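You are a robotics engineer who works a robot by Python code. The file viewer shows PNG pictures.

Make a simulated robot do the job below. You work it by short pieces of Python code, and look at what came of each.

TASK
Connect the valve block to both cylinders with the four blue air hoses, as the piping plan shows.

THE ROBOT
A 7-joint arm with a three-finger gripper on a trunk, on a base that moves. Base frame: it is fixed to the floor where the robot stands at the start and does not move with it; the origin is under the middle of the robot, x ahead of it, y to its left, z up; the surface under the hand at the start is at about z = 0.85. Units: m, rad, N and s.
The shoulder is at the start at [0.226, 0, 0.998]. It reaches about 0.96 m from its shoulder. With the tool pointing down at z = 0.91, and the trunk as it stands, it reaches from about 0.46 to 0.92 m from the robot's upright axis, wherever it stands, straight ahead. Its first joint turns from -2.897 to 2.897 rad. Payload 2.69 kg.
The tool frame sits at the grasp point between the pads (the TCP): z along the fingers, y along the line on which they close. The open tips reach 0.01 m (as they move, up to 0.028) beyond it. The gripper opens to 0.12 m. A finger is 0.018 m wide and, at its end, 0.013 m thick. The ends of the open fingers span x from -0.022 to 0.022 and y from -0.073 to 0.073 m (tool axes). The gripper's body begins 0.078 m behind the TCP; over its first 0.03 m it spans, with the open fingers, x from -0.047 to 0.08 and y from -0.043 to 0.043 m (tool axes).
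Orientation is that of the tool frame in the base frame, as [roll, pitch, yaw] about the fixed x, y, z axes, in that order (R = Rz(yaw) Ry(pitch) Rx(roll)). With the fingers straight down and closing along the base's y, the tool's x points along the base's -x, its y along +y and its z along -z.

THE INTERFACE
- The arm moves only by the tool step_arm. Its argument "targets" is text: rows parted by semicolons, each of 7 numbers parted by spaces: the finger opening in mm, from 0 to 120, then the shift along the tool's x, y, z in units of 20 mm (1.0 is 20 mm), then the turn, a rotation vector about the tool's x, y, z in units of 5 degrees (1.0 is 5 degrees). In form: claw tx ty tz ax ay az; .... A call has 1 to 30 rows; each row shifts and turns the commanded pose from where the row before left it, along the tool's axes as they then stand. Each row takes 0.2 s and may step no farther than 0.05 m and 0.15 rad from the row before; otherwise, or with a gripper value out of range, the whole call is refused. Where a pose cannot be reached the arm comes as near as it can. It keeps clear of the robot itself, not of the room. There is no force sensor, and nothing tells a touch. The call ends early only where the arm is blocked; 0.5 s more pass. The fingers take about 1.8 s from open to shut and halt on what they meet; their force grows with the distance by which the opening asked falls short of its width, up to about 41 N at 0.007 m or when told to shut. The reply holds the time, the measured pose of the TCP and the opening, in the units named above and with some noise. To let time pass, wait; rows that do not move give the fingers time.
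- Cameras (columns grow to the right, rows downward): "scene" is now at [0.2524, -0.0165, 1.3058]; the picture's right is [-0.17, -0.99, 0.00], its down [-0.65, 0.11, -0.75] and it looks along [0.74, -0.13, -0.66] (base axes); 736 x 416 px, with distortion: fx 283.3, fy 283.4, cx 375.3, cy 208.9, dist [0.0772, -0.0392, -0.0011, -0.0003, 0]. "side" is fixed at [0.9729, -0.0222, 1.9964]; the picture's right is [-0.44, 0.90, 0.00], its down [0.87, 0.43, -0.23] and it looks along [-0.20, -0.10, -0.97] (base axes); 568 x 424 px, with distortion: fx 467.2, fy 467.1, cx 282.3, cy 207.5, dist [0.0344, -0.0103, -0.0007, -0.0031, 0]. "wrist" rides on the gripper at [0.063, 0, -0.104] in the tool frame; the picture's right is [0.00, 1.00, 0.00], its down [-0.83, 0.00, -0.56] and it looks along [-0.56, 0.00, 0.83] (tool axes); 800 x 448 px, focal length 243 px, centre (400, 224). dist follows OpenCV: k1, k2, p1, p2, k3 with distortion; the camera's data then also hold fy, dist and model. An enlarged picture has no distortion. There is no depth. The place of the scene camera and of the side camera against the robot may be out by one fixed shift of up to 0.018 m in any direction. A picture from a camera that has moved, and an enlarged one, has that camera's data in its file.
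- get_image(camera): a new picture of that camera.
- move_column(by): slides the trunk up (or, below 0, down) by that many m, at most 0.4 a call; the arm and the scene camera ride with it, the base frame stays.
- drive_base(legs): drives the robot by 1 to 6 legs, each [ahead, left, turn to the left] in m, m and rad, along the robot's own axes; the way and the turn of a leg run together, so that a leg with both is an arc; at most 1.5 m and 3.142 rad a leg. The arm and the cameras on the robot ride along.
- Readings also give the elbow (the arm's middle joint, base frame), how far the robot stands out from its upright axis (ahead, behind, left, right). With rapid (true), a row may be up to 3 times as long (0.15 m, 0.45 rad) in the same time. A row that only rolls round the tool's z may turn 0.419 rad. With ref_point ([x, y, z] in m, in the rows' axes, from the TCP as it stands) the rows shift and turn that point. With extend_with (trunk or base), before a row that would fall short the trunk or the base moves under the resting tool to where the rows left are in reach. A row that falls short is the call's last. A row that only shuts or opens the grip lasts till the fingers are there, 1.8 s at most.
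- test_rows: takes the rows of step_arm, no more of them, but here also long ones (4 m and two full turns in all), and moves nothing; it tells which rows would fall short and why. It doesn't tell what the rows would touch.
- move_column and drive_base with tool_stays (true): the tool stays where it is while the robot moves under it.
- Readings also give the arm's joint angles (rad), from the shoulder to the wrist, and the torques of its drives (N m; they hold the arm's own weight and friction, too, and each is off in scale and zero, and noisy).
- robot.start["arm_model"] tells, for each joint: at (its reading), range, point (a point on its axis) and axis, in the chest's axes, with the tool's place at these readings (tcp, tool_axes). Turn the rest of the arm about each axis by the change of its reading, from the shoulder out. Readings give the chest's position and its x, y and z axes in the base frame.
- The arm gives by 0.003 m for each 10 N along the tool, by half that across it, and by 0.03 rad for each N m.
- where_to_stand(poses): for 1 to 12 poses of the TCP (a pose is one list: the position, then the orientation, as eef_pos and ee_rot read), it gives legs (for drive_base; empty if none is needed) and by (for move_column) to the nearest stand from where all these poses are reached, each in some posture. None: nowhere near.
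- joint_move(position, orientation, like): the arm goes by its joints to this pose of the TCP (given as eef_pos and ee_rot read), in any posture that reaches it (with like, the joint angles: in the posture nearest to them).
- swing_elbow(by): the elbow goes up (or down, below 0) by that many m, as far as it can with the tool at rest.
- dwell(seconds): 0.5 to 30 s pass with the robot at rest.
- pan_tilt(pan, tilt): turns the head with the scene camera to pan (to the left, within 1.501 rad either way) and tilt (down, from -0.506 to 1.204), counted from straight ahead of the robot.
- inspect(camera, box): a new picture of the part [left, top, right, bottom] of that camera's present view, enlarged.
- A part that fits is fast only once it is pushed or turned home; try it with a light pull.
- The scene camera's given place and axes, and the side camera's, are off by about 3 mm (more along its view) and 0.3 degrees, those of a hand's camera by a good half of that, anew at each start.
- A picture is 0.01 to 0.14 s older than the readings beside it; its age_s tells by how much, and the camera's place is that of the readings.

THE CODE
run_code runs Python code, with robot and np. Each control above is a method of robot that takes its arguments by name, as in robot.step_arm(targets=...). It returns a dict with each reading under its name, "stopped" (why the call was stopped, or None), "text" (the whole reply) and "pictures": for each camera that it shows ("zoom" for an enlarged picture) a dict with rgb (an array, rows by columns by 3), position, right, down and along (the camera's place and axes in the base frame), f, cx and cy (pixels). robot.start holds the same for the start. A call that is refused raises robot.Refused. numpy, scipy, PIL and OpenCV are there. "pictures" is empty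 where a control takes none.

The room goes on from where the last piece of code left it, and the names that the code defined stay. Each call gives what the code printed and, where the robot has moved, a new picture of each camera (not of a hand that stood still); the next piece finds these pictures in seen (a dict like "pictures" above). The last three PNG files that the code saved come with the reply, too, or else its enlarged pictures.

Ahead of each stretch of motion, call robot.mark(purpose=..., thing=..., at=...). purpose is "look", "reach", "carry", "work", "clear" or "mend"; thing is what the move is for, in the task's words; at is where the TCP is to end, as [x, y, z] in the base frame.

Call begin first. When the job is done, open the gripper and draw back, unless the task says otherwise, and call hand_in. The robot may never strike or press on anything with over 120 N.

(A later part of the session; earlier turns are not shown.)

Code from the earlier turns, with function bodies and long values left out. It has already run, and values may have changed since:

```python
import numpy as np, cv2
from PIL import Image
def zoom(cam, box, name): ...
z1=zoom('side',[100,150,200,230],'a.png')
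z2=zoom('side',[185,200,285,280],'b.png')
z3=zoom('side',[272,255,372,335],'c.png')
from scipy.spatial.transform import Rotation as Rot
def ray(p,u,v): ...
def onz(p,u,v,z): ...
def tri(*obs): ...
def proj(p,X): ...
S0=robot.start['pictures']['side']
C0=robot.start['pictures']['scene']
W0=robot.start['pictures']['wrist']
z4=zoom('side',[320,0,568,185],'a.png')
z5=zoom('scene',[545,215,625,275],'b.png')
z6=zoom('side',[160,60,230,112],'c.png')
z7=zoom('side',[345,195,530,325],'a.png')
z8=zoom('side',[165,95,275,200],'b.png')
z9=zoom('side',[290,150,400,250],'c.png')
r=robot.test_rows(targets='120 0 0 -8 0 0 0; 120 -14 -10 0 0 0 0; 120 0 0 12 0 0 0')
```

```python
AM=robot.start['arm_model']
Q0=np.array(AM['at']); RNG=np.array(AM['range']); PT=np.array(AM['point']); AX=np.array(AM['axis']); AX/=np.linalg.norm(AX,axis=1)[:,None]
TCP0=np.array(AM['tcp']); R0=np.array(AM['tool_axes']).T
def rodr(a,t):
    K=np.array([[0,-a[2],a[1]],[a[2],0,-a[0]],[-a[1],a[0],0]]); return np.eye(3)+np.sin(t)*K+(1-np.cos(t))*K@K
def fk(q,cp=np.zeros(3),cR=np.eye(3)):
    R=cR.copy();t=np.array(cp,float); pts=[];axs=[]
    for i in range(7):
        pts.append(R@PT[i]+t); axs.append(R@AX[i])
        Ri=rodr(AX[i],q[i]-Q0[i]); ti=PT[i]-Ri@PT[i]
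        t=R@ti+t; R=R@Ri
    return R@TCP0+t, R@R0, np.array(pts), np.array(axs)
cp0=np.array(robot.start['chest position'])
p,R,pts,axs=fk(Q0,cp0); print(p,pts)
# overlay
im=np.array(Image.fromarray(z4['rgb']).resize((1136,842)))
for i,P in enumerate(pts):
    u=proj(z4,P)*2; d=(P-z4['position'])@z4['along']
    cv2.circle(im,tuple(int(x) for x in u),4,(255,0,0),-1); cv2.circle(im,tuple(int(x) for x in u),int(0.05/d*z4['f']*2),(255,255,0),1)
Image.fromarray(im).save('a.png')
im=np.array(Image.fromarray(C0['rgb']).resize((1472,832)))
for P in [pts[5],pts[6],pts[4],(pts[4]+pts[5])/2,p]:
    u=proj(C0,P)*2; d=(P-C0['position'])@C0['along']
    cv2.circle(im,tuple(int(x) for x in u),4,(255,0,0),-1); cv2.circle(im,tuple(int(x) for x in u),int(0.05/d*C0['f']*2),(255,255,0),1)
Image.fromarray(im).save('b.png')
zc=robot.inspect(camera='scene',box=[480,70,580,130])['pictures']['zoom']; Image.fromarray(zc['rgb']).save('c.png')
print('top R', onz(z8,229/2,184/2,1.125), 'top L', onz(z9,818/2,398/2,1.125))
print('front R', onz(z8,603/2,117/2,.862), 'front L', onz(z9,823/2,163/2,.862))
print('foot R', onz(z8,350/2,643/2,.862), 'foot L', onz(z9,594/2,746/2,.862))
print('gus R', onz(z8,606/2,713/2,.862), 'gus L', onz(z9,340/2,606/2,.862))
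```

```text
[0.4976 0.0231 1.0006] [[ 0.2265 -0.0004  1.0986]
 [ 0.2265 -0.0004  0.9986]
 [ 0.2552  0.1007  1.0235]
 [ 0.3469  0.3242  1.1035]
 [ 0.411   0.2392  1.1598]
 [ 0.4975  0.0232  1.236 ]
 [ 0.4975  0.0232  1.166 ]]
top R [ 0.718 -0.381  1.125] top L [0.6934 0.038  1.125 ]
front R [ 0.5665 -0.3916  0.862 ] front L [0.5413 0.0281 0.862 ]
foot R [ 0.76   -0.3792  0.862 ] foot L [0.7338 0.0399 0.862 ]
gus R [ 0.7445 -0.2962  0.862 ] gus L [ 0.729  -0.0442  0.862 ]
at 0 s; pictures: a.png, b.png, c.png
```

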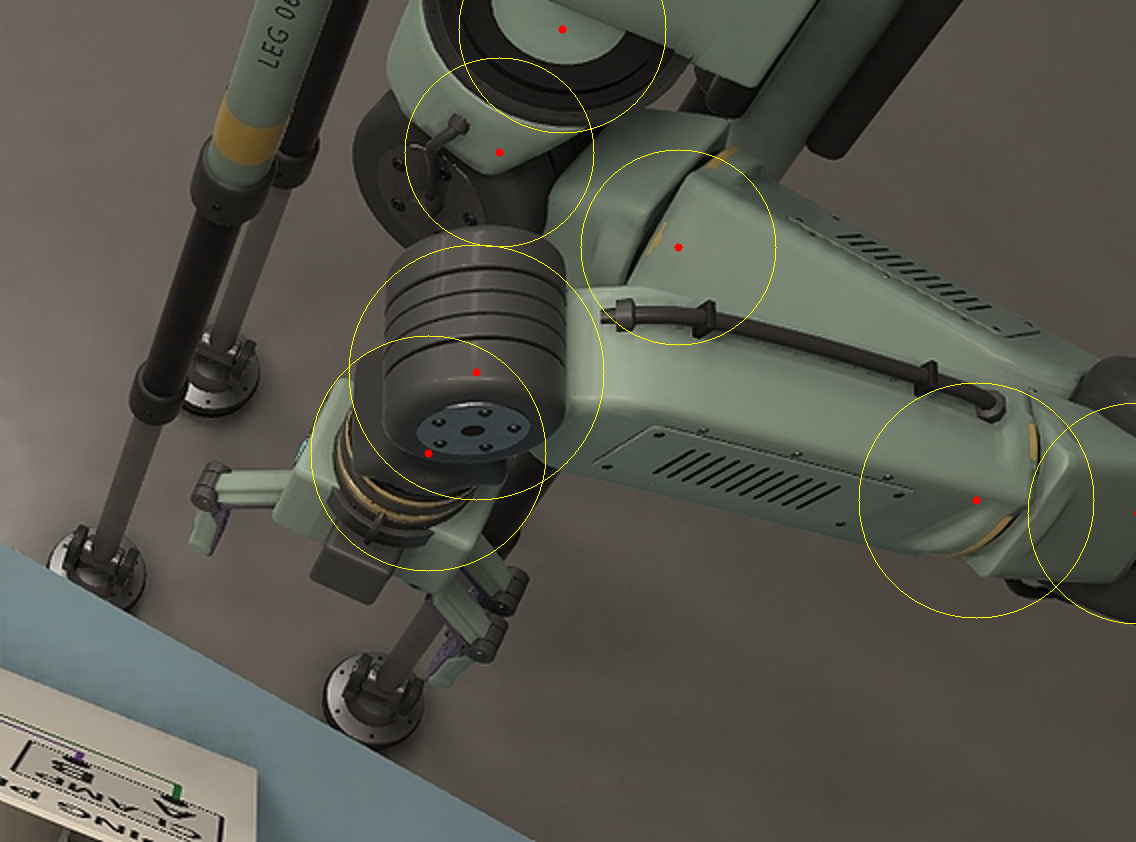

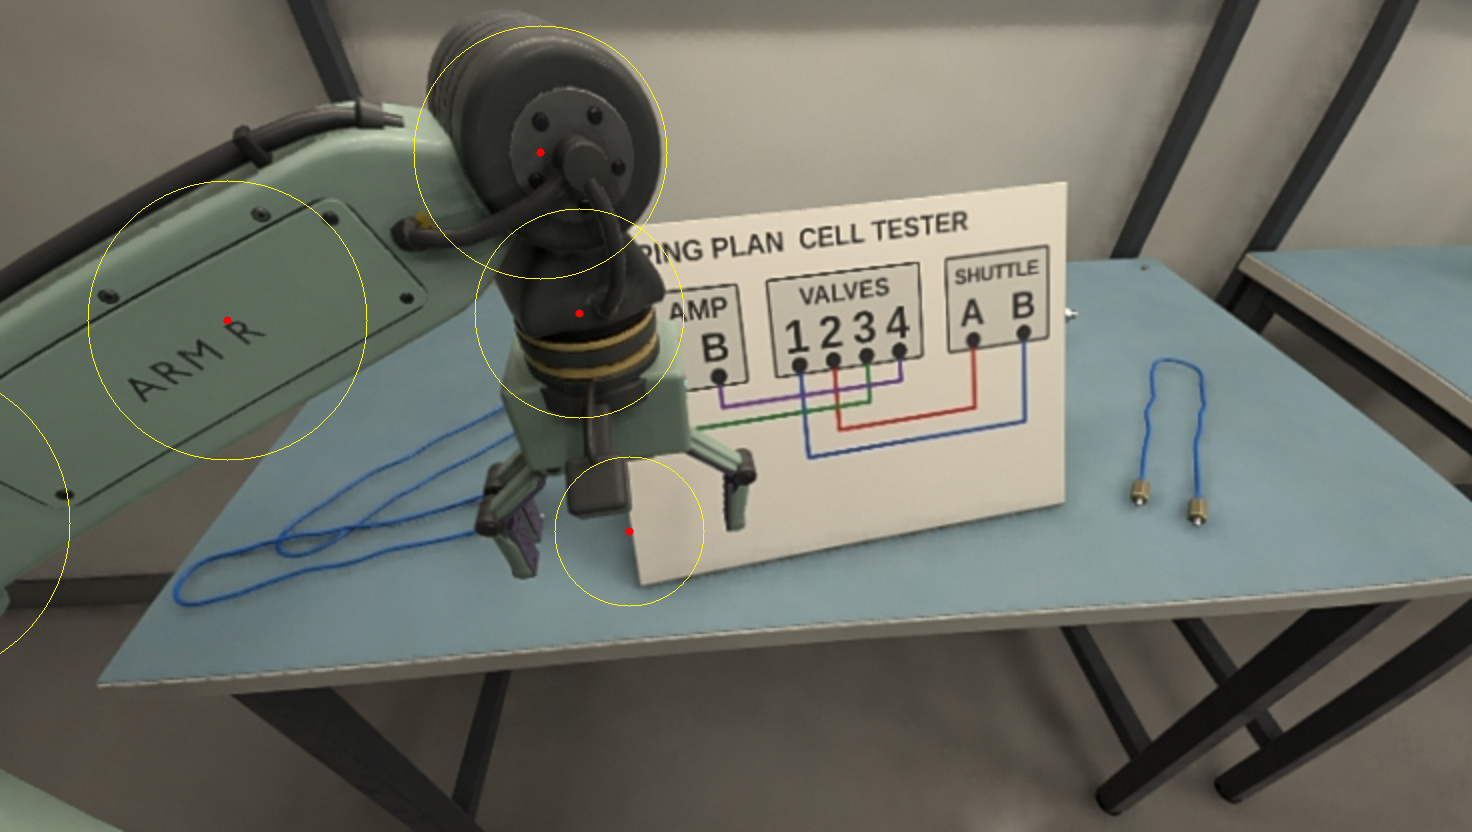

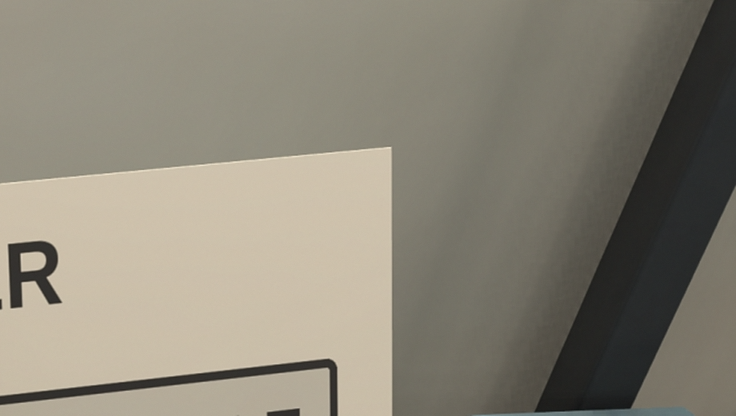

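```python
from scipy.optimize import least_squares, minimize
print('feet',[onz(S0,u,v,0.03) for u,v in [(341,125),(368,82),(401,152)]])
def Rz(a): return rodr(np.array([0,0,1.]),a)
def Ry(a): return rodr(np.array([0,1.,0]),a)
def Rx(a): return rodr(np.array([1.,0,0]),a)
RD=np.diag([-1.,1,-1])
def toolR(yaw,tilt=0,roll=0):
    # yaw: heading of plug tip; tilt>0: wrist leans toward the plug's tip
    return Rz(yaw)@Rx(roll)@Ry(tilt)@RD
def chest(bx,by,h,z=1.03): return np.array([bx,by,0])+Rz(h)@np.array([0.128,0,z]), Rz(h)
# plan as point cloud (camera coords, z lowered 5 mm)
TR=np.array([.718,-.381,1.122]);TL=np.array([.6934,.038,1.122]);FR=np.array([.5665,-.3916,.857]);FL=np.array([.5413,.0281,.857])
def plan_cloud():
    P=[]
    for s in np.linspace(0,1,43):
        for t in np.linspace(0,1,22):
            P.append((FR+(FL-FR)*s)*(1-t)+(TR+(TL-TR)*s)*t)
    for s,g in ((.2,np.array([.7445,-.2962,.857])),(.8,np.array([.729,-.0442,.857]))):
        top=(FR+(FL-FR)*s)*.2+(TR+(TL-TR)*s)*.8
        for t in np.linspace(0,1,22): P.append(g*(1-t)+top*t)
    return np.array(P)
PC=plan_cloud()
def segd(P,a,b):
    d=b-a; t=np.clip((P-a)@d/(d@d),0,1); return np.linalg.norm(P-a-t[:,None]*d,axis=1).min()
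def boxd(P,p,R,lo,hi):
    L=(P-p)@R; return np.linalg.norm(np.maximum(np.maximum(np.array(lo)-L,L-np.array(hi)),0),axis=1).min()
def clear(q,cp,cR,detail=False,P=None):
    P=PC if P is None else P
    p,R,pts,axs=fk(q,cp,cR)
    d=dict(upper=segd(P,pts[1],pts[3])-.06, fore=segd(P,pts[3],pts[5])-.05, barrel=segd(P,pts[5]-axs[5]*.025,pts[5]+axs[5]*.025)-.042,
      neck=segd(P,pts[5],p-R[:,2]*.12)-.042, body=boxd(P,p,R,[-.05,-.045,-.145],[.05,.045,-.078]), cam=boxd(P,p,R,[0,-.02,-.14],[.085,.02,-.078]), fing=boxd(P,p,R,[-.022,-.05,-.08],[.022,.05,.028]))
    return {k:round(v,3) for k,v in d.items()} if detail else min(d.values())
def ik(p,R,cp,cR,q0,q2=None,w=0.0):
    def f(q):
        pp,RR,pts,_=fk(q,cp,cR)
        e=np.r_[pp-p,0.3*Rot.from_matrix(RR@R.T).as_rotvec()]
        return np.r_[e,(0.01*(q[1]-q2) if q2 is not None else 0),0.0005*(q-q0)]
    s=least_squares(f,np.clip(q0,RNG[:,0]+1e-3,RNG[:,1]-1e-3),bounds=(RNG[:,0],RNG[:,1]),max_nfev=60)
    return s.x,np.linalg.norm(s.fun[:6])
YD=np.radians(-5)
tg=dict(v4=([.79,-.255,.90],YD),v3=([.793,-.225,.90],YD),v1=([.798,-.165,.90],YD),cB=([.812,-.0,.90],YD),cA=([.817,.06,.90],YD),h2=([.633,.137,.88],np.radians(-81)),h3=([.81,.115,.88],np.radians(-55)))
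for st in [(0.15,0.1,0),(0.16,0.2,0),(0.16,0.2,-.3),(0.17,0.3,-.3),(0.17,0.3,0),(0.17,.4,-.5)]:
    cp,cR=chest(*st); print(st)
    q=np.array([-.3,2.1,1.,1.2,-1.5,-1.3,-1.])
    for n in ['h2','h3','cA','cB','v1','v3','v4']:
        p,y=tg[n]; q,e=ik(np.array(p),toolR(y),cp,cR,q,q2=2.1)
        print('  ',n,q.round(2),round(e,4),round(clear(q,cp,cR),3),fk(q,cp,cR)[2][3].round(2))
```

```text
feet [array([ 0.1016, -0.1578,  0.03  ]), array([-0.1452, -0.1347,  0.03  ]), array([0.1004, 0.1348, 0.03  ])]
(0.15, 0.1, 0)
   h2 [-1.56  2.1   1.36  2.57 -2.04 -1.24  0.43] 0.0005 0.049 [0.42 0.41 1.22]
   h3 [-1.07  2.1   1.67  2.03 -2.02 -1.27  0.1 ] 0.0 0.073 [0.56 0.36 1.21]
   cA [-0.94  2.1   1.63  1.98 -2.05 -1.32 -0.87] 0.0 0.062 [0.59 0.33 1.21]
   cB [-0.8   2.1   1.64  1.97 -2.05 -1.32 -1.  ] 0.0 0.036 [0.62 0.3  1.21]
   v1 [-0.34  2.1   1.74  1.78 -2.07 -1.32 -1.25] 0.0 0.017 [0.69 0.17 1.21]
   v3 [-0.16  2.1   1.8   1.66 -2.09 -1.33 -1.29] 0.0 0.016 [0.69 0.12 1.2 ]
   v4 [-0.07  2.1   1.84  1.59 -2.11 -1.33 -1.3 ] 0.0 0.013 [0.7  0.09 1.2 ]
(0.16, 0.2, 0)
   h2 [-1.17  2.1   1.36  2.57 -2.05 -1.25  0.04] 0.0041 0.048 [0.54 0.47 1.22]
   h3 [-0.84  2.1   1.67  2.03 -2.02 -1.27 -0.13] 0.0 0.073 [0.62 0.41 1.21]
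   cA [-0.69  2.1   1.65  1.95 -2.05 -1.32 -1.08] 0.0 0.06 [0.65 0.37 1.21]
   cB [-0.53  2.1   1.68  1.88 -2.05 -1.32 -1.18] 0.0 0.045 [0.68 0.33 1.21]
   v1 [-0.04  2.1   1.85  1.57 -2.12 -1.33 -1.3 ] 0.0 0.023 [0.7  0.18 1.2 ]
   v3 [ 0.16  2.1   1.96  1.4  -2.17 -1.33 -1.29] 0.0 0.015 [0.7  0.12 1.2 ]
   v4 [ 0.26  2.1   2.03  1.3  -2.22 -1.34 -1.27] 0.0 0.009 [0.69 0.09 1.2 ]
(0.16, 0.2, -0.3)
   h2 [-1.73  2.1   1.36  2.57 -2.04 -1.24  0.31] 0.0024 0.049 [0.45 0.43 1.22]
   h3 [-1.3   2.1   1.67  2.03 -2.02 -1.27  0.03] 0.0 0.073 [0.58 0.38 1.21]
   cA [-1.16  2.1   1.64  1.97 -2.05 -1.32 -0.94] 0.0 0.061 [0.61 0.35 1.21]
   cB [-1.01  2.1   1.66  1.94 -2.05 -1.32 -1.06] 0.0 0.04 [0.64 0.31 1.21]
   v1 [-0.54  2.1   1.77  1.71 -2.08 -1.33 -1.27] 0.0 0.019 [0.69 0.17 1.21]
   v3 [-0.36  2.1   1.85  1.58 -2.12 -1.33 -1.29] 0.0 0.015 [0.69 0.12 1.2 ]
   v4 [-0.26  2.1   1.89  1.5  -2.14 -1.33 -1.29] 0.0 0.012 [0.69 0.09 1.2 ]
(0.17, 0.3, -0.3)
   h2 [-1.33  2.1   1.37  2.55 -2.03 -1.24 -0.08] 0.0 0.049 [0.58 0.48 1.22]
   h3 [-1.05  2.1   1.68  2.01 -2.02 -1.27 -0.19] 0.0 0.073 [0.64 0.42 1.21]
   cA [-0.9   2.1   1.67  1.91 -2.05 -1.32 -1.13] 0.0 0.06 [0.67 0.38 1.21]
   cB [-0.73  2.1   1.71  1.83 -2.06 -1.32 -1.21] 0.0 0.045 [0.69 0.33 1.21]
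   v1 [-0.23  2.1   1.91  1.47 -2.15 -1.33 -1.29] 0.0 0.021 [0.7  0.18 1.2 ]
   v3 [-0.02  2.1   2.04  1.28 -2.23 -1.34 -1.26] 0.0 0.01 [0.69 0.12 1.2 ]
   v4 [ 0.09  2.1   2.14  1.16 -2.3  -1.34 -1.22] 0.0 0.003 [0.67 0.08 1.19]
(0.17, 0.3, 0)
   h2 [-0.75  2.1   1.42  2.49 -2.02 -1.25 -0.29] 0.0 0.049 [0.65 0.48 1.22]
   h3 [-0.57  2.1   1.7   1.96 -2.03 -1.27 -0.32] 0.0 0.074 [0.68 0.44 1.21]
   cA [-0.41  2.1   1.71  1.83 -2.06 -1.32 -1.23] 0.0 0.059 [0.7  0.39 1.21]
   cB [-0.24  2.1   1.76  1.73 -2.08 -1.33 -1.28] 0.0 0.045 [0.71 0.34 1.21]
   v1 [ 0.3   2.1   2.05  1.27 -2.23 -1.34 -1.27] 0.0 0.016 [0.69 0.18 1.2 ]
   v3 [ 0.56  2.1   2.31  1.   -2.43 -1.35 -1.16] 0.0 -0.002 [0.66 0.11 1.19]
   v4 [ 0.73  2.08  2.57  0.83 -2.63 -1.36 -1.07] 0.0 -0.013 [0.63 0.07 1.18]
(0.17, 0.4, -0.5)
   h2 [-1.28  2.1   1.45  2.43 -2.01 -1.25 -0.19] 0.0 0.049 [0.61 0.48 1.21]
   h3 [-1.06  2.1   1.74  1.88 -2.04 -1.27 -0.24] 0.0 0.074 [0.65 0.43 1.21]
   cA [-0.91  2.1   1.75  1.76 -2.08 -1.32 -1.15] 0.0 0.06 [0.67 0.38 1.21]
   cB [-0.74  2.1   1.8   1.65 -2.1  -1.33 -1.2 ] 0.0 0.045 [0.68 0.33 1.2 ]
   v1 [-0.2   2.1   2.1   1.2  -2.27 -1.34 -1.18] 0.0 0.006 [0.67 0.17 1.2 ]
   v3 [ 0.08  2.09  2.41  0.93 -2.51 -1.35 -1.07] 0.0 -0.009 [0.63 0.09 1.19]
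   v4 [ 0.21  2.04  2.57  0.74 -2.63 -1.4  -1.01] 0.0 -0.022 [0.61 0.06 1.17]
at 0 s; pictures: none, as the robot has not moved
```

```python
w1=zoom('wrist',[390,160,550,340],'a.png')
w2=zoom('wrist',[0,170,200,330],'b.png')
c1=zoom('scene',[300,190,550,310],'c.png')
print(w1['rgb'].shape,w2['rgb'].shape,c1['rgb'].shape)
```

```text
(448, 800, 3) (448, 800, 3) (416, 736, 3)
at 0 s; pictures: a.png, b.png, c.png
```

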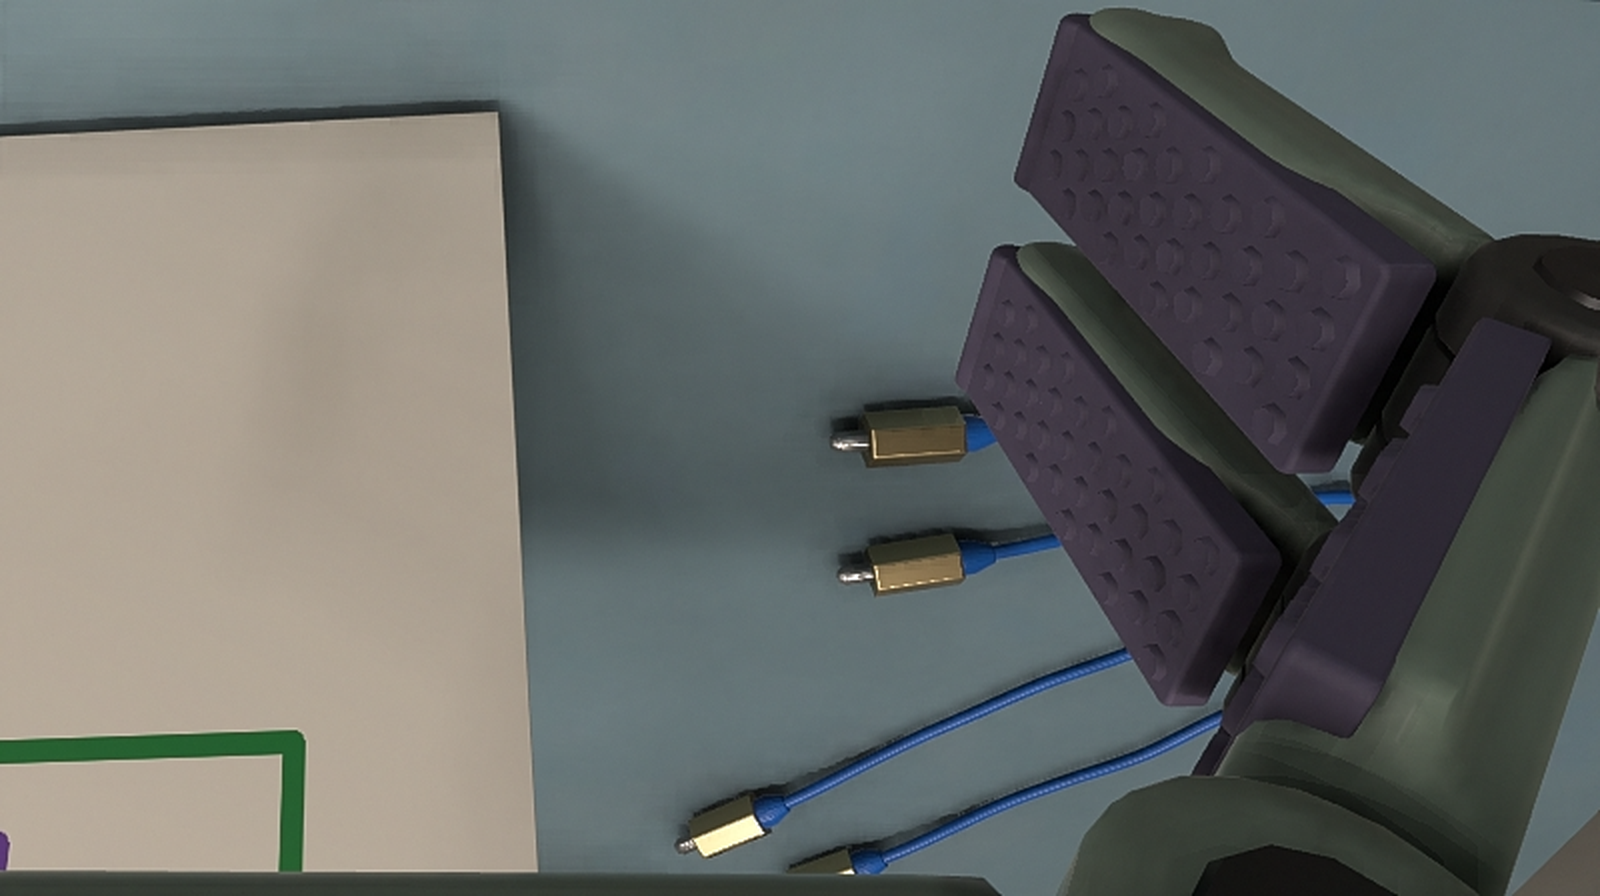

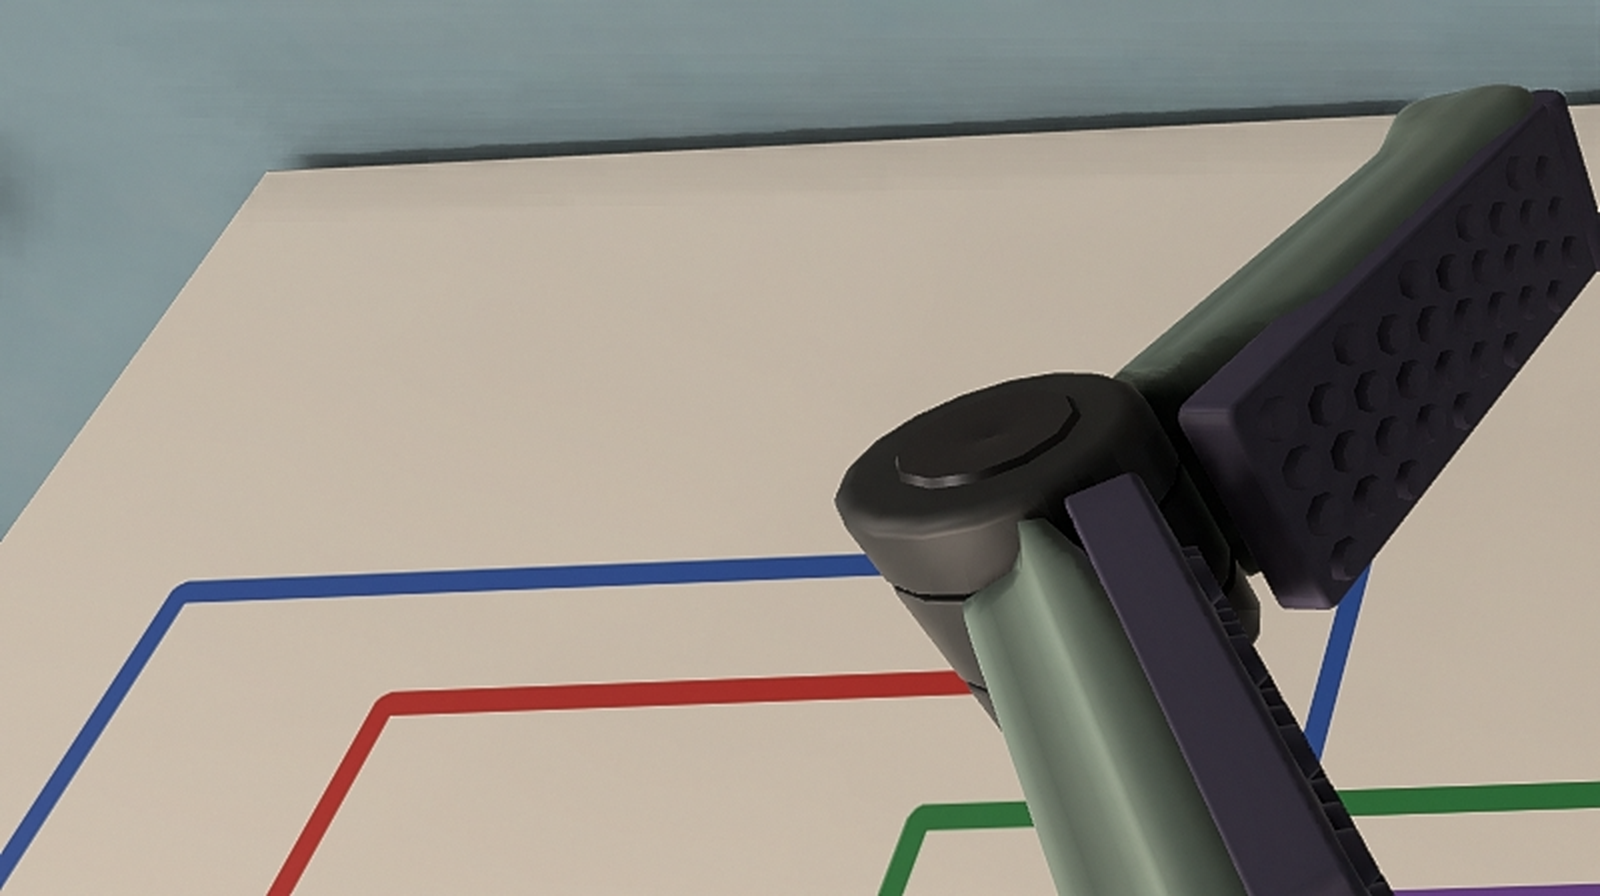

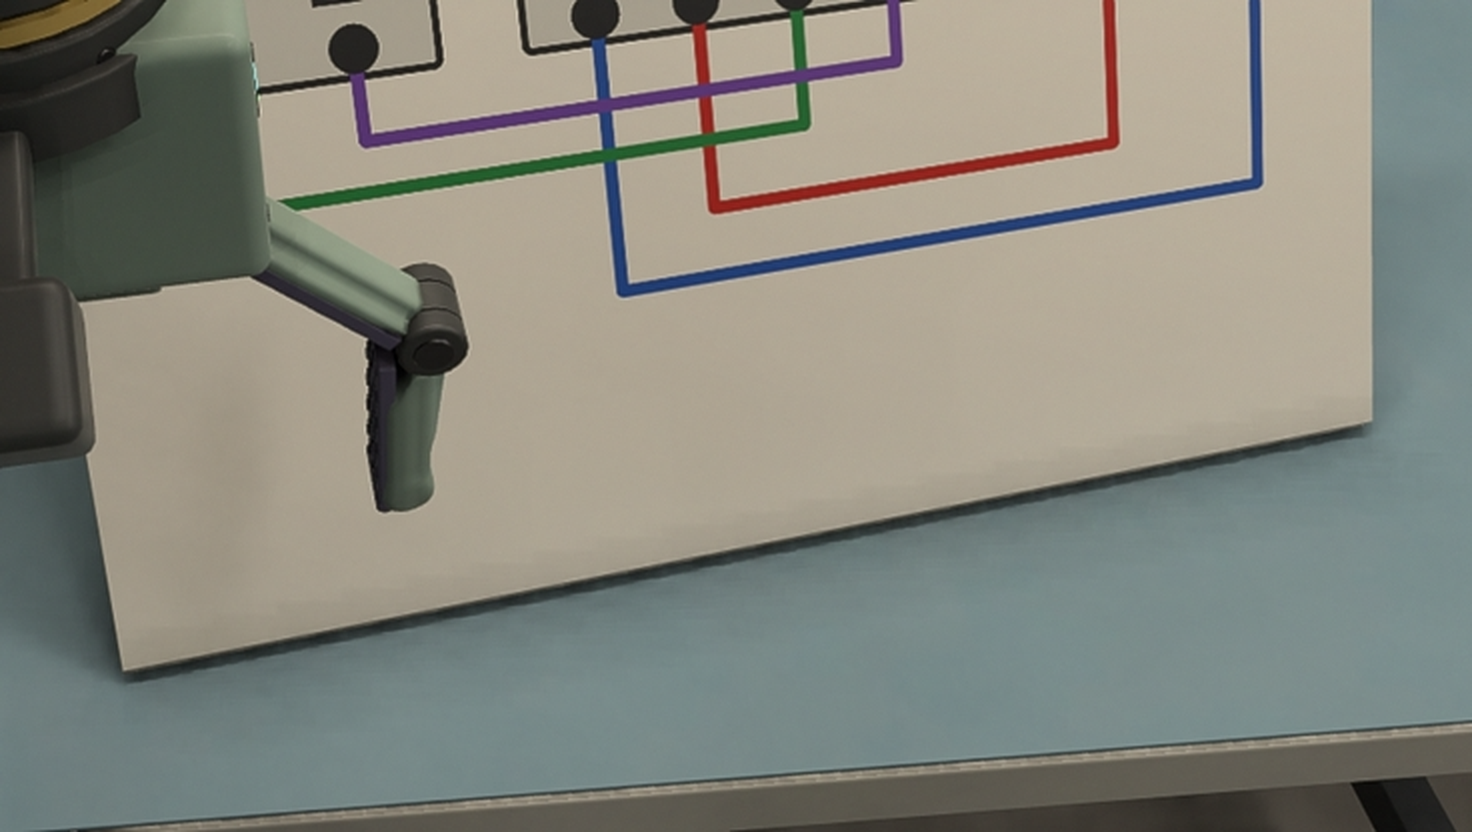

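```python
def h(p,u,v): return (p,(u+.5)/2-.5,(v+.5)/2-.5)
OBS={
'FL':[('w',h(w1,498,112)),('c',h(c1,123,670)),('s',h(z9,823,163))],
'FR':[('w',h(w2,266,171)),('c',h(c1,1372,421)),('s',h(z8,603,117))],
'blue':[('w',h(w2,183,592)),('c',h(c1,1257,183)),('s',h(z8,632,183))],
'red':[('w',h(w2,386,703)),('c',h(c1,1113,142)),('s',h(z8,768,251))],
'greenL':[('w',h(w1,293,742)),('s',h(z9,677,193))],
'greenR':[('w',h(w2,920,817)),('c',h(c1,804,124)),('s',h(z8,1071,386))],
'h2a':[('w',h(w1,832,441)),('s',h(z9,978,569))],
'h2b':[('w',h(w1,839,576)),('s',h(z9,947,737))],
'h3a':[('w',h(w1,677,848)),('s',h(z7,66,548))],
'tc':[('s',(S0,531,237)),('c',(C0,49,342)),('w',(W0,781,173))],
'TR':[('c',(zc,391,147)),('s',h(z8,229,183))],
'h1b':[('c',h(z5,528,510)),('s',h(z6,718,550))],
'h1a':[('c',h(z5,918,650)),('s',h(z6,614,299))]}
names=list(OBS)
def unpack(x):
    sh=x[:3]; E={'w':(x[3:6],x[6:9]),'c':(sh+x[9:12],x[12:15]),'s':(sh+x[15:18],x[18:21])}
    return E,x[21:].reshape(-1,3)
def res(x):
    E,X=unpack(x); r=[]
    for n,P in zip(names,X):
        for c,(p,u,v) in OBS[n]:
            o,d=ray(p,u,v); o=o+E[c][0]; d=Rot.from_rotvec(E[c][1]).apply(d)
            e=(P-o)/np.linalg.norm(P-o); r+=list((e-d)/(0.003 if n=='tc' else 0.0007))
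    r+=list(x[:3]/.01)+list(x[3:6]/.0025)+list(x[6:9]/.004)+list(x[9:12]/.003)+list(x[12:15]/.005)+list(x[15:18]/.003)+list(x[18:21]/.005)
    zs=[X[names.index(n)][2] for n in ('h2a','h2b','h3a','h1a','h1b')]+[X[names.index('tc')][2]+.007]
    r+=list((np.array(zs)-np.mean(zs))/.0005)
    return np.array(r)
x0=np.r_[np.zeros(21),np.concatenate([tri(*[o for c,o in OBS[n]])[0] for n in names])]
s=least_squares(res,x0); E,X=unpack(s.x); print(s.cost,E)
for n,P in zip(names,X): print(n,P)
cov=np.linalg.inv(s.jac.T@s.jac); print(np.sqrt(np.diag(cov))[21:30])
```

```text
3.791297426172758 {'w': (array([ 0.0001, -0.0001,  0.0004]), array([ 0.0017, -0.001 , -0.0013])), 'c': (array([-0.0015,  0.0002, -0.0069]), array([0.0045, 0.0021, 0.0001])), 's': (array([-0.0006,  0.0023, -0.0068]), array([ 0.0024, -0.0024, -0.0004]))}
FL [0.5443 0.0333 0.8565]
FR [ 0.5691 -0.386   0.8555]
blue [ 0.612  -0.3425  0.9325]
red [ 0.6194 -0.2912  0.9511]
greenL [ 0.6126 -0.0045  0.9706]
greenR [ 0.6241 -0.1885  0.9696]
h2a [0.638  0.1244 0.8568]
h2b [0.6882 0.1354 0.8568]
h3a [0.8212 0.103  0.857 ]
tc [0.5342 0.4465 0.85  ]
TR [ 0.7184 -0.3777  1.1153]
h1b [ 0.5545 -0.4527  0.857 ]
h1a [ 0.523  -0.4889  0.857 ]
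[0.0026 0.0025 0.0032 0.0028 0.0034 0.003  0.0028 0.0032 0.0028]
at 0 s; pictures: none, as the robot has not moved
```

```python
def corr(p,c):
    q=dict(p); Rr=Rot.from_rotvec(E[c][1]); q['position']=np.array(p['position'])+E[c][0]
    for k in('right','down','along'): q[k]=Rr.apply(np.array(p[k]))
    return q
TR=np.array([.7205,-.3777,1.114]);TL=np.array([.696,.042,1.114]);FR=np.array([.569,-.386,.856]);FL=np.array([.5443,.0333,.856])
print(onz(corr(z9,'s'),818/2,398/2,1.115), onz(corr(z8,'s'),606/2,713/2,.853), onz(corr(z9,'s'),340/2,606/2,.853))
for n,z,pts in [('shuttle',z1,[(258,418),(797,752),(953,523)]),('valve',z2,[(158,378),(795,770),(943,532),(308,147)]),('clamp',z3,[(142,353),(735,717),(877,466),(290,110)])]:
    print(n,[onz(corr(z,'s'),u/2,v/2,.854)[:2] for u,v in pts])
PC=plan_cloud()
tg=dict(h2b=([.687,.162,.879],-81),v4=([.793,-.255,.90],-5),h2a=([.635,.15,.879],-81),cB=([.815,0,.90],-5),h3a=([.806,.125,.879],-55),v2=([.80,-.195,.90],-5),h4a=([.985,-.08,.879],62),h4b=([1.03,-.097,.879],62))
for st in [(0.17,0.05,0),(0.175,0.12,0),(0.18,0.2,0)]:
  for tilt in (0,10):
    cp,cR=chest(*st,z=1.035); print(st,tilt)
    q=np.array([-1.3,2.1,1.4,2.3,-2,-1.3,0.])
    for n,(p,y) in tg.items():
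        q,e=ik(np.array(p),toolR(np.radians(y),np.radians(tilt)),cp,cR,q,q2=2.14)
        d=clear(q,cp,cR,True); k=min(d,key=d.get)
        print('  ',n,q.round(2),round(e,4),k,d[k],fk(q,cp,cR)[2][3].round(2))
```

```text
[0.6941 0.0428 1.115 ] [ 0.7463 -0.2912  0.853 ] [ 0.7308 -0.039   0.853 ]
shuttle [array([ 0.8754, -0.5171]), array([ 0.8894, -0.3624]), array([ 0.8247, -0.3563])]
valve [array([ 0.8952, -0.2924]), array([ 0.9104, -0.1179]), array([ 0.8464, -0.1121]), array([ 0.8311, -0.2872])]
clamp [array([ 0.9167, -0.0477]), array([0.93  , 0.1069]), array([0.8656, 0.1126]), array([ 0.8522, -0.0416])]
(0.17, 0.05, 0) 0
   h2b [-1.67  2.14  1.5   2.42 -2.02 -1.2   0.73] 0.0 barrel 0.061 [0.4  0.35 1.23]
   v4 [-0.22  2.14  1.79  1.78 -2.11 -1.28 -1.32] 0.0 barrel 0.017 [0.71 0.08 1.22]
   h2a [-1.81  2.14  1.4   2.57 -2.04 -1.19  0.7 ] 0.0023 body 0.058 [0.36 0.35 1.23]
   cB [-0.95  2.14  1.63  2.06 -2.06 -1.27 -0.92] 0.0 fore 0.034 [0.6  0.28 1.23]
   h3a [-1.25  2.14  1.68  2.09 -2.04 -1.21  0.24] 0.0 barrel 0.071 [0.53 0.33 1.23]
   v2 [-0.41  2.14  1.73  1.88 -2.09 -1.27 -1.26] 0.0 barrel 0.027 [0.69 0.14 1.22]
   h4a [-0.34  2.14  2.15  1.35 -2.3  -1.23 -1.79] 0.0 upper 0.047 [0.7  0.13 1.21]
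   h4b [-0.11  2.13  2.45  1.08 -2.54 -1.24 -1.61] 0.0 upper 0.012 [0.72 0.06 1.2 ]
(0.17, 0.05, 0) 10
   h2b [-1.55  2.14  1.5   2.44 -1.91 -1.34  0.55] 0.0 barrel 0.024 [0.44 0.35 1.23]
   v4 [-0.17  2.14  1.88  1.64 -2.31 -1.34 -1.16] 0.0 fing 0.023 [0.71 0.07 1.22]
   h2a [-1.65  2.14  1.41  2.57 -1.95 -1.34  0.52] 0.0082 fore 0.031 [0.41 0.35 1.23]
   cB [-0.86  2.14  1.72  1.92 -2.21 -1.38 -0.82] 0.0 fore 0.054 [0.62 0.26 1.22]
   h3a [-1.12  2.14  1.73  2.03 -2.01 -1.38  0.17] 0.0 fore 0.075 [0.56 0.31 1.22]
   v2 [-0.35  2.14  1.82  1.75 -2.28 -1.34 -1.11] 0.0 fore 0.042 [0.7  0.12 1.22]
   h4a [-0.35  2.14  2.22  1.29 -2.53 -1.21 -1.62] 0.0 upper 0.049 [0.7  0.13 1.21]
   h4b [-0.1   2.12  2.57  1.01 -2.81 -1.26 -1.43] 0.0 upper 0.007 [0.72 0.06 1.2 ]
(0.175, 0.12, 0) 0
   h2b [-1.5   2.14  1.45  2.49 -2.02 -1.19  0.48] 0.0 barrel 0.067 [0.46 0.42 1.23]
   v4 [-0.    2.14  1.89  1.61 -2.15 -1.28 -1.34] 0.0 barrel 0.017 [0.71 0.09 1.22]
   h2a [-1.55  2.13  1.37  2.57 -2.08 -1.22  0.44] 0.0201 body 0.059 [0.44 0.42 1.23]
   cB [-0.77  2.14  1.65  2.03 -2.07 -1.27 -1.07] 0.0 fore 0.045 [0.65 0.31 1.23]
   h3a [-1.1   2.14  1.66  2.13 -2.03 -1.21  0.05] 0.0 barrel 0.071 [0.57 0.38 1.23]
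   v2 [-0.19  2.14  1.81  1.75 -2.12 -1.28 -1.31] 0.0 barrel 0.027 [0.71 0.14 1.22]
   h4a [-0.17  2.14  2.22  1.28 -2.35 -1.23 -1.86] 0.0 upper 0.063 [0.72 0.14 1.21]
   h4b [ 0.07  2.12  2.57  0.98 -2.63 -1.26 -1.65] 0.0 upper 0.015 [0.72 0.08 1.2 ]
(0.175, 0.12, 0) 10
   h2b [-1.34  2.14  1.47  2.48 -1.95 -1.35  0.32] 0.0 barrel 0.029 [0.51 0.41 1.23]
   v4 [ 0.05  2.14  1.99  1.47 -2.38 -1.34 -1.17] 0.0 fing 0.023 [0.71 0.07 1.22]
   h2a [-1.37  2.13  1.4   2.57 -2.02 -1.38  0.25] 0.0175 fore 0.024 [0.5  0.41 1.23]
   cB [-0.69  2.14  1.74  1.89 -2.23 -1.36 -0.95] 0.0 cam 0.059 [0.66 0.29 1.22]
   h3a [-0.97  2.14  1.72  2.05 -2.04 -1.38  0.01] 0.0 barrel 0.076 [0.61 0.35 1.22]
   v2 [-0.14  2.14  1.9   1.61 -2.32 -1.34 -1.15] 0.0 fore 0.046 [0.71 0.13 1.22]
   h4a [-0.19  2.14  2.28  1.24 -2.57 -1.2  -1.69] 0.0 upper 0.068 [0.72 0.15 1.21]
   h4b [ 0.02  2.09  2.57  0.93 -2.81 -1.28 -1.53] 0.0 upper 0.015 [0.73 0.09 1.19]
(0.18, 0.2, 0) 0
   h2b [-1.23  2.14  1.44  2.5  -2.02 -1.19  0.19] 0.0 body 0.067 [0.54 0.47 1.23]
   v4 [ 0.27  2.14  2.06  1.36 -2.26 -1.29 -1.3 ] 0.0 barrel 0.017 [0.7  0.09 1.21]
   h2a [-1.21  2.13  1.37  2.57 -2.09 -1.23  0.1 ] 0.0213 body 0.051 [0.55 0.47 1.23]
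   cB [-0.54  2.14  1.7   1.94 -2.08 -1.27 -1.2 ] 0.0 cam 0.046 [0.69 0.33 1.23]
   h3a [-0.9   2.14  1.67  2.12 -2.03 -1.21 -0.15] 0.0 barrel 0.071 [0.62 0.42 1.23]
   v2 [ 0.07  2.14  1.93  1.54 -2.18 -1.28 -1.32] 0.0 barrel 0.027 [0.72 0.15 1.22]
   h4a [ 0.07  2.14  2.39  1.13 -2.48 -1.24 -1.87] 0.0 upper 0.076 [0.72 0.15 1.21]
   h4b [ 0.24  2.02  2.57  0.77 -2.61 -1.35 -1.72] 0.0001 upper 0.019 [0.73 0.1  1.16]
(0.18, 0.2, 0) 10
   h2b [-1.06  2.14  1.48  2.46 -2.   -1.36  0.06] 0.0 fore 0.03 [0.59 0.45 1.23]
   v4 [ 0.34  2.13  2.21  1.21 -2.52 -1.36 -1.11] 0.0 fing 0.023 [0.7  0.07 1.21]
   h2a [-1.04  2.14  1.41  2.57 -2.05 -1.37 -0.06] 0.0086 fore 0.025 [0.59 0.44 1.23]
   cB [-0.47  2.14  1.78  1.81 -2.26 -1.35 -1.06] 0.0 cam 0.059 [0.7  0.31 1.22]
   h3a [-0.76  2.14  1.73  2.02 -2.07 -1.38 -0.16] 0.0 barrel 0.076 [0.65 0.39 1.22]
   v2 [ 0.12  2.14  2.05  1.4  -2.41 -1.35 -1.15] 0.0 fore 0.044 [0.71 0.13 1.21]
   h4a [ 0.03  2.14  2.43  1.11 -2.7  -1.19 -1.72] 0.0 upper 0.086 [0.73 0.17 1.21]
   h4b [ 0.19  2.    2.57  0.75 -2.79 -1.34 -1.62] 0.0001 upper 0.031 [0.74 0.12 1.16]
at 0 s; pictures: none, as the robot has not moved
```

```python
from scipy.spatial.transform import Slerp
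ST={'r':robot.start}
def pose(r=None):
    r=r or ST['r']; return np.array(r['eef_pos']), Rot.from_euler('xyz',r['ee_rot']).as_matrix()
def chest_now(r=None):
    r=r or ST['r']; return np.array(r['chest position']), np.array(r['chest axes']).T
def ypr(R):
    e=Rot.from_matrix(R@RD.T).as_euler('YXZ'.lower()); return np.degrees([e[2],e[0],e[1]])  # yaw, tilt, roll
def show(r):
    ST['r']=r; p,R=pose(r); q=np.array(r['joint angles'])
    print('t',r['time_s'],'stopped',r['stopped'],'p',p,'yaw/tilt/roll',ypr(R).round(2),'w',r['gripper_width'])
    print('  q',q,'elbow',r['elbow'],'trunk',r['trunk travel left (down, up)'],'base',r['robot x, y, heading'])
    print('  tau',r['joint torques'],'clear',clear(q,*chest_now(r),True))
    if 'short' in r['text'] or 'block' in r['text']: print(r['text'])
CMD={'p':np.array([.4973,.0232,.9993]),'R':RD.copy(),'g':120}
def sample(wps,step=0.03,astep=0.12,blend=0.02,start=None):
    # wps: list of (p,R,grip); rounded corners, eased ends
    s0=start or (CMD['p'],CMD['R'],CMD['g'])
    W=[s0]+[(np.array(p,float),R,g) for p,R,g in wps]
    L=[max(np.linalg.norm(W[i+1][0]-W[i][0])/step, Rot.from_matrix(W[i][1].T@W[i+1][1]).magnitude()/astep,1e-3) for i in range(len(W)-1)]
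    S=np.r_[0,np.cumsum(L)]; sl=Slerp(S,Rot.from_matrix([w[1] for w in W])); P=np.array([w[0] for w in W])
    n=max(1,int(np.ceil(S[-1]+(1 if S[-1]>1.5 else 0))))
    v=np.ones(n)
    if n>2: v[0]=v[-1]=.5
    ss=np.cumsum(v)/v.sum()*S[-1]; ss[-1]=S[-1]; out=[]
    for s in ss:
        b=min(blend/step,s,S[-1]-s); k=np.linspace(s-b,s+b,7)
        p=np.array([np.interp(k,S,P[:,j]).mean() for j in range(3)])
        i=min(np.searchsorted(S,s-1e-9),len(W)-1)
        out.append((p,sl(min(s,S[-1])).as_matrix(),W[max(i,1)][2]))
    return out
def rows(seq):
    p,R=CMD['p'],CMD['R']; T=[]
    for pn,Rn,g in seq:
        d=R.T@(pn-p)/.02; a=np.degrees(Rot.from_matrix(R.T@Rn).as_rotvec())/5
        T.append('%.1f '%g+' '.join('%.5f'%x for x in np.r_[d,a])); p,R=pn,Rn
    return '; '.join(T)
def run(seq,test=True):
    for i in range(0,len(seq),30):
        part=seq[i:i+30]; T=rows(part)
        if test:
            t=robot.test_rows(targets=T)
            if 'would fall short: row' in t['text']: print('TEST',t['text']); return None
        r=robot.step_arm(targets=T); CMD['p'],CMD['R'],CMD['g']=part[-1]
        if r['stopped']: break
    show(r); print('  err',(pose(r)[0]-CMD['p']), np.degrees(Rot.from_matrix(pose(r)[1]@CMD['R'].T).as_rotvec()).round(2))
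    return r
def go(wps,**k): return run(sample(wps,**k))
def sync():
    CMD['p'],CMD['R']=pose()
robot.mark(purpose='reach',thing='first blue air hose, plug',at=[0.687,0.162,0.879])
r=robot.move_column(by=0.037); show(r); sync()
r=go([([0.515,0.11,1.02],toolR(np.radians(-40)),36)])
```

```text
t 1.0 stopped None p [0.4976 0.0238 1.037 ] yaw/tilt/roll [ 0.03 -0.06  0.09] w 0.1198
  q [-1.293  1.803  0.88   2.29  -2.231 -1.89  -1.192] elbow [0.3472, 0.3249, 1.1402] trunk [-0.612, 0.001] base [-0.0016, 0.0018, 0.0]
  tau [0.14, 11.15, -8.03, -4.47, -0.04, -0.07, 0.0] clear {'upper': np.float64(0.294), 'fore': np.float64(0.205), 'barrel': np.float64(0.195), 'neck': np.float64(0.152), 'body': np.float64(0.129), 'cam': np.float64(0.172), 'fing': np.float64(0.099)}
t 2.9 stopped None p [0.5145 0.1087 1.0223] yaw/tilt/roll [-39.97   0.    -0.26] w 0.0357
  q [-1.557  1.833  1.002  2.231 -2.147 -1.824 -0.129] elbow [0.2612, 0.3423, 1.1498] trunk [-0.612, 0.001] base [-0.0016, 0.0018, 0.0]
  tau [0.1, 11.18, -8.63, -3.87, 0.14, 0.07, -0.07] clear {'upper': np.float64(0.306), 'fore': np.float64(0.189), 'barrel': np.float64(0.189), 'neck': np.float64(0.14), 'body': np.float64(0.114), 'cam': np.float64(0.161), 'fing': np.float64(0.098)}
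  err [-0.0005 -0.0013  0.0023] [-0.2   0.17  0.03]
at 3 s; pictures: scene, wrist, side
```

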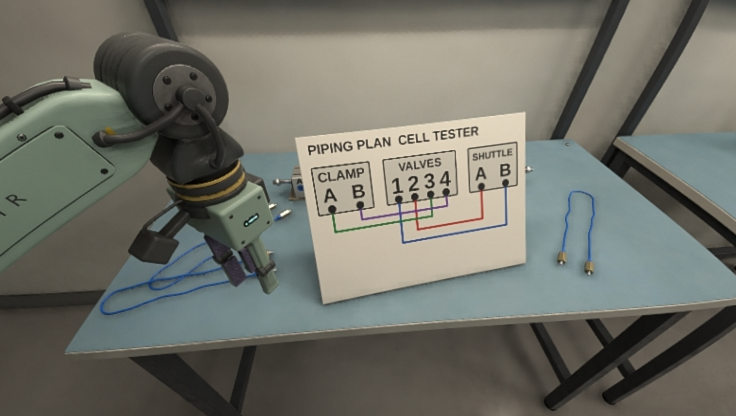

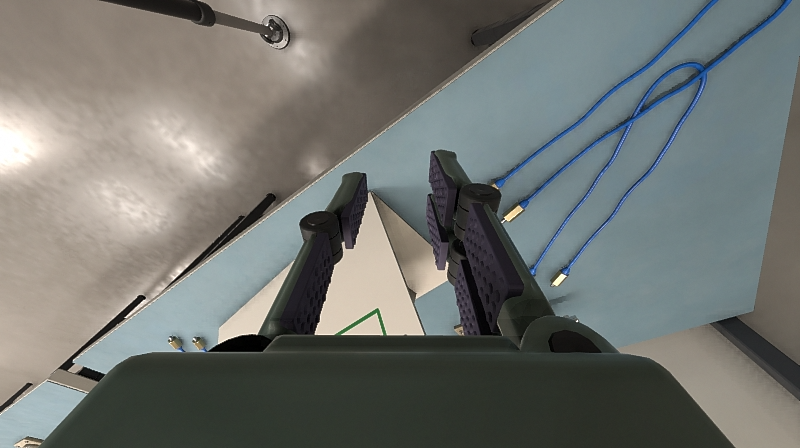

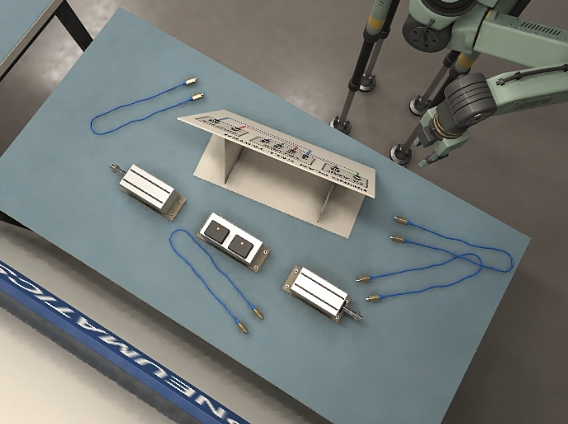

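```python
def clear(q,cp,cR,detail=False,P=None,_c=clear):
    d=_c(q,cp,cR,detail,P)
    return {k:float(v) for k,v in d.items()} if detail else d
V1={k:v for k,v in seen.items()}
r=robot.drive_base(legs=[[0.17,0.08,0]]); show(r); sync()
```

```text
t 4.7 stopped None p [0.6869 0.1851 1.0195] yaw/tilt/roll [-40.26  -0.17  -0.26] w 0.0357
  q [-1.557  1.833  1.002  2.231 -2.145 -1.824 -0.131] elbow [0.4329, 0.4191, 1.149] trunk [-0.613, 0.001] base [0.1724, 0.0787, -0.007]
  tau [-0.24, 11.02, -8.43, -4.07, 0.0, 0.08, 0.0] clear {'upper': 0.162, 'fore': 0.153, 'barrel': 0.151, 'neck': 0.105, 'body': 0.077, 'cam': 0.13, 'fing': 0.093}
at 5 s; pictures: scene, wrist, side
```

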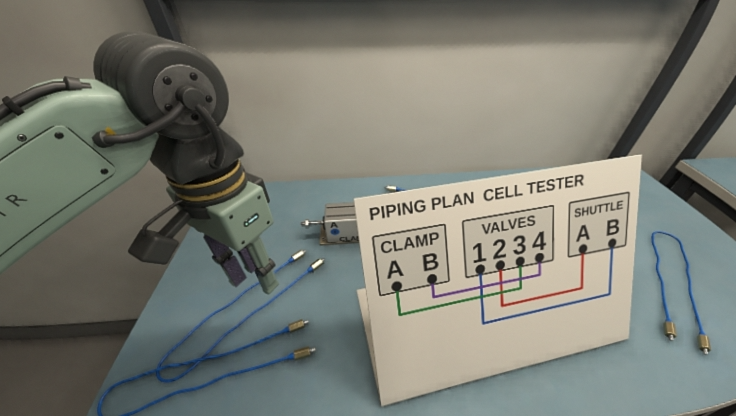

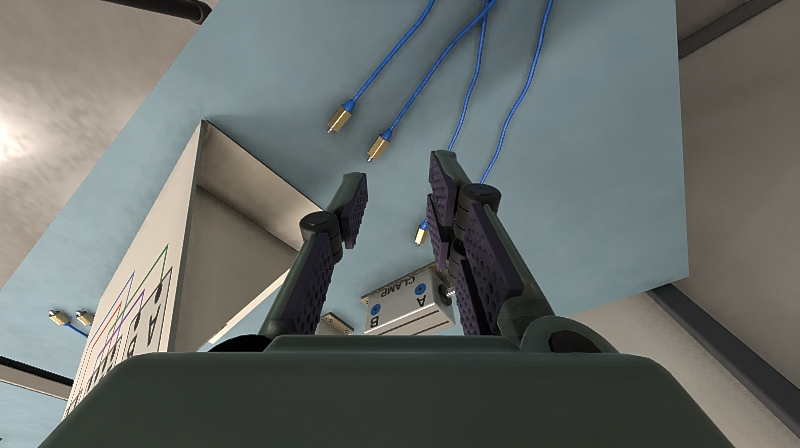

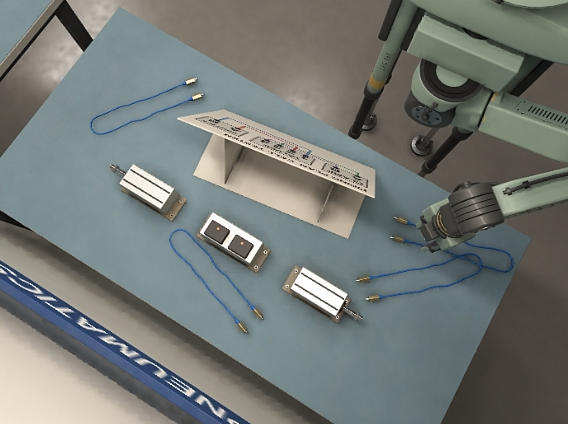

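```python
V2=dict(seen)
w3=zoom('wrist',[320,255,460,335],'a.png')
c3=zoom('scene',[285,185,405,255],'b.png')
w4=zoom('wrist',[290,95,490,207],'c.png')
```

```text
at 5 s; pictures: a.png, b.png, c.png
```

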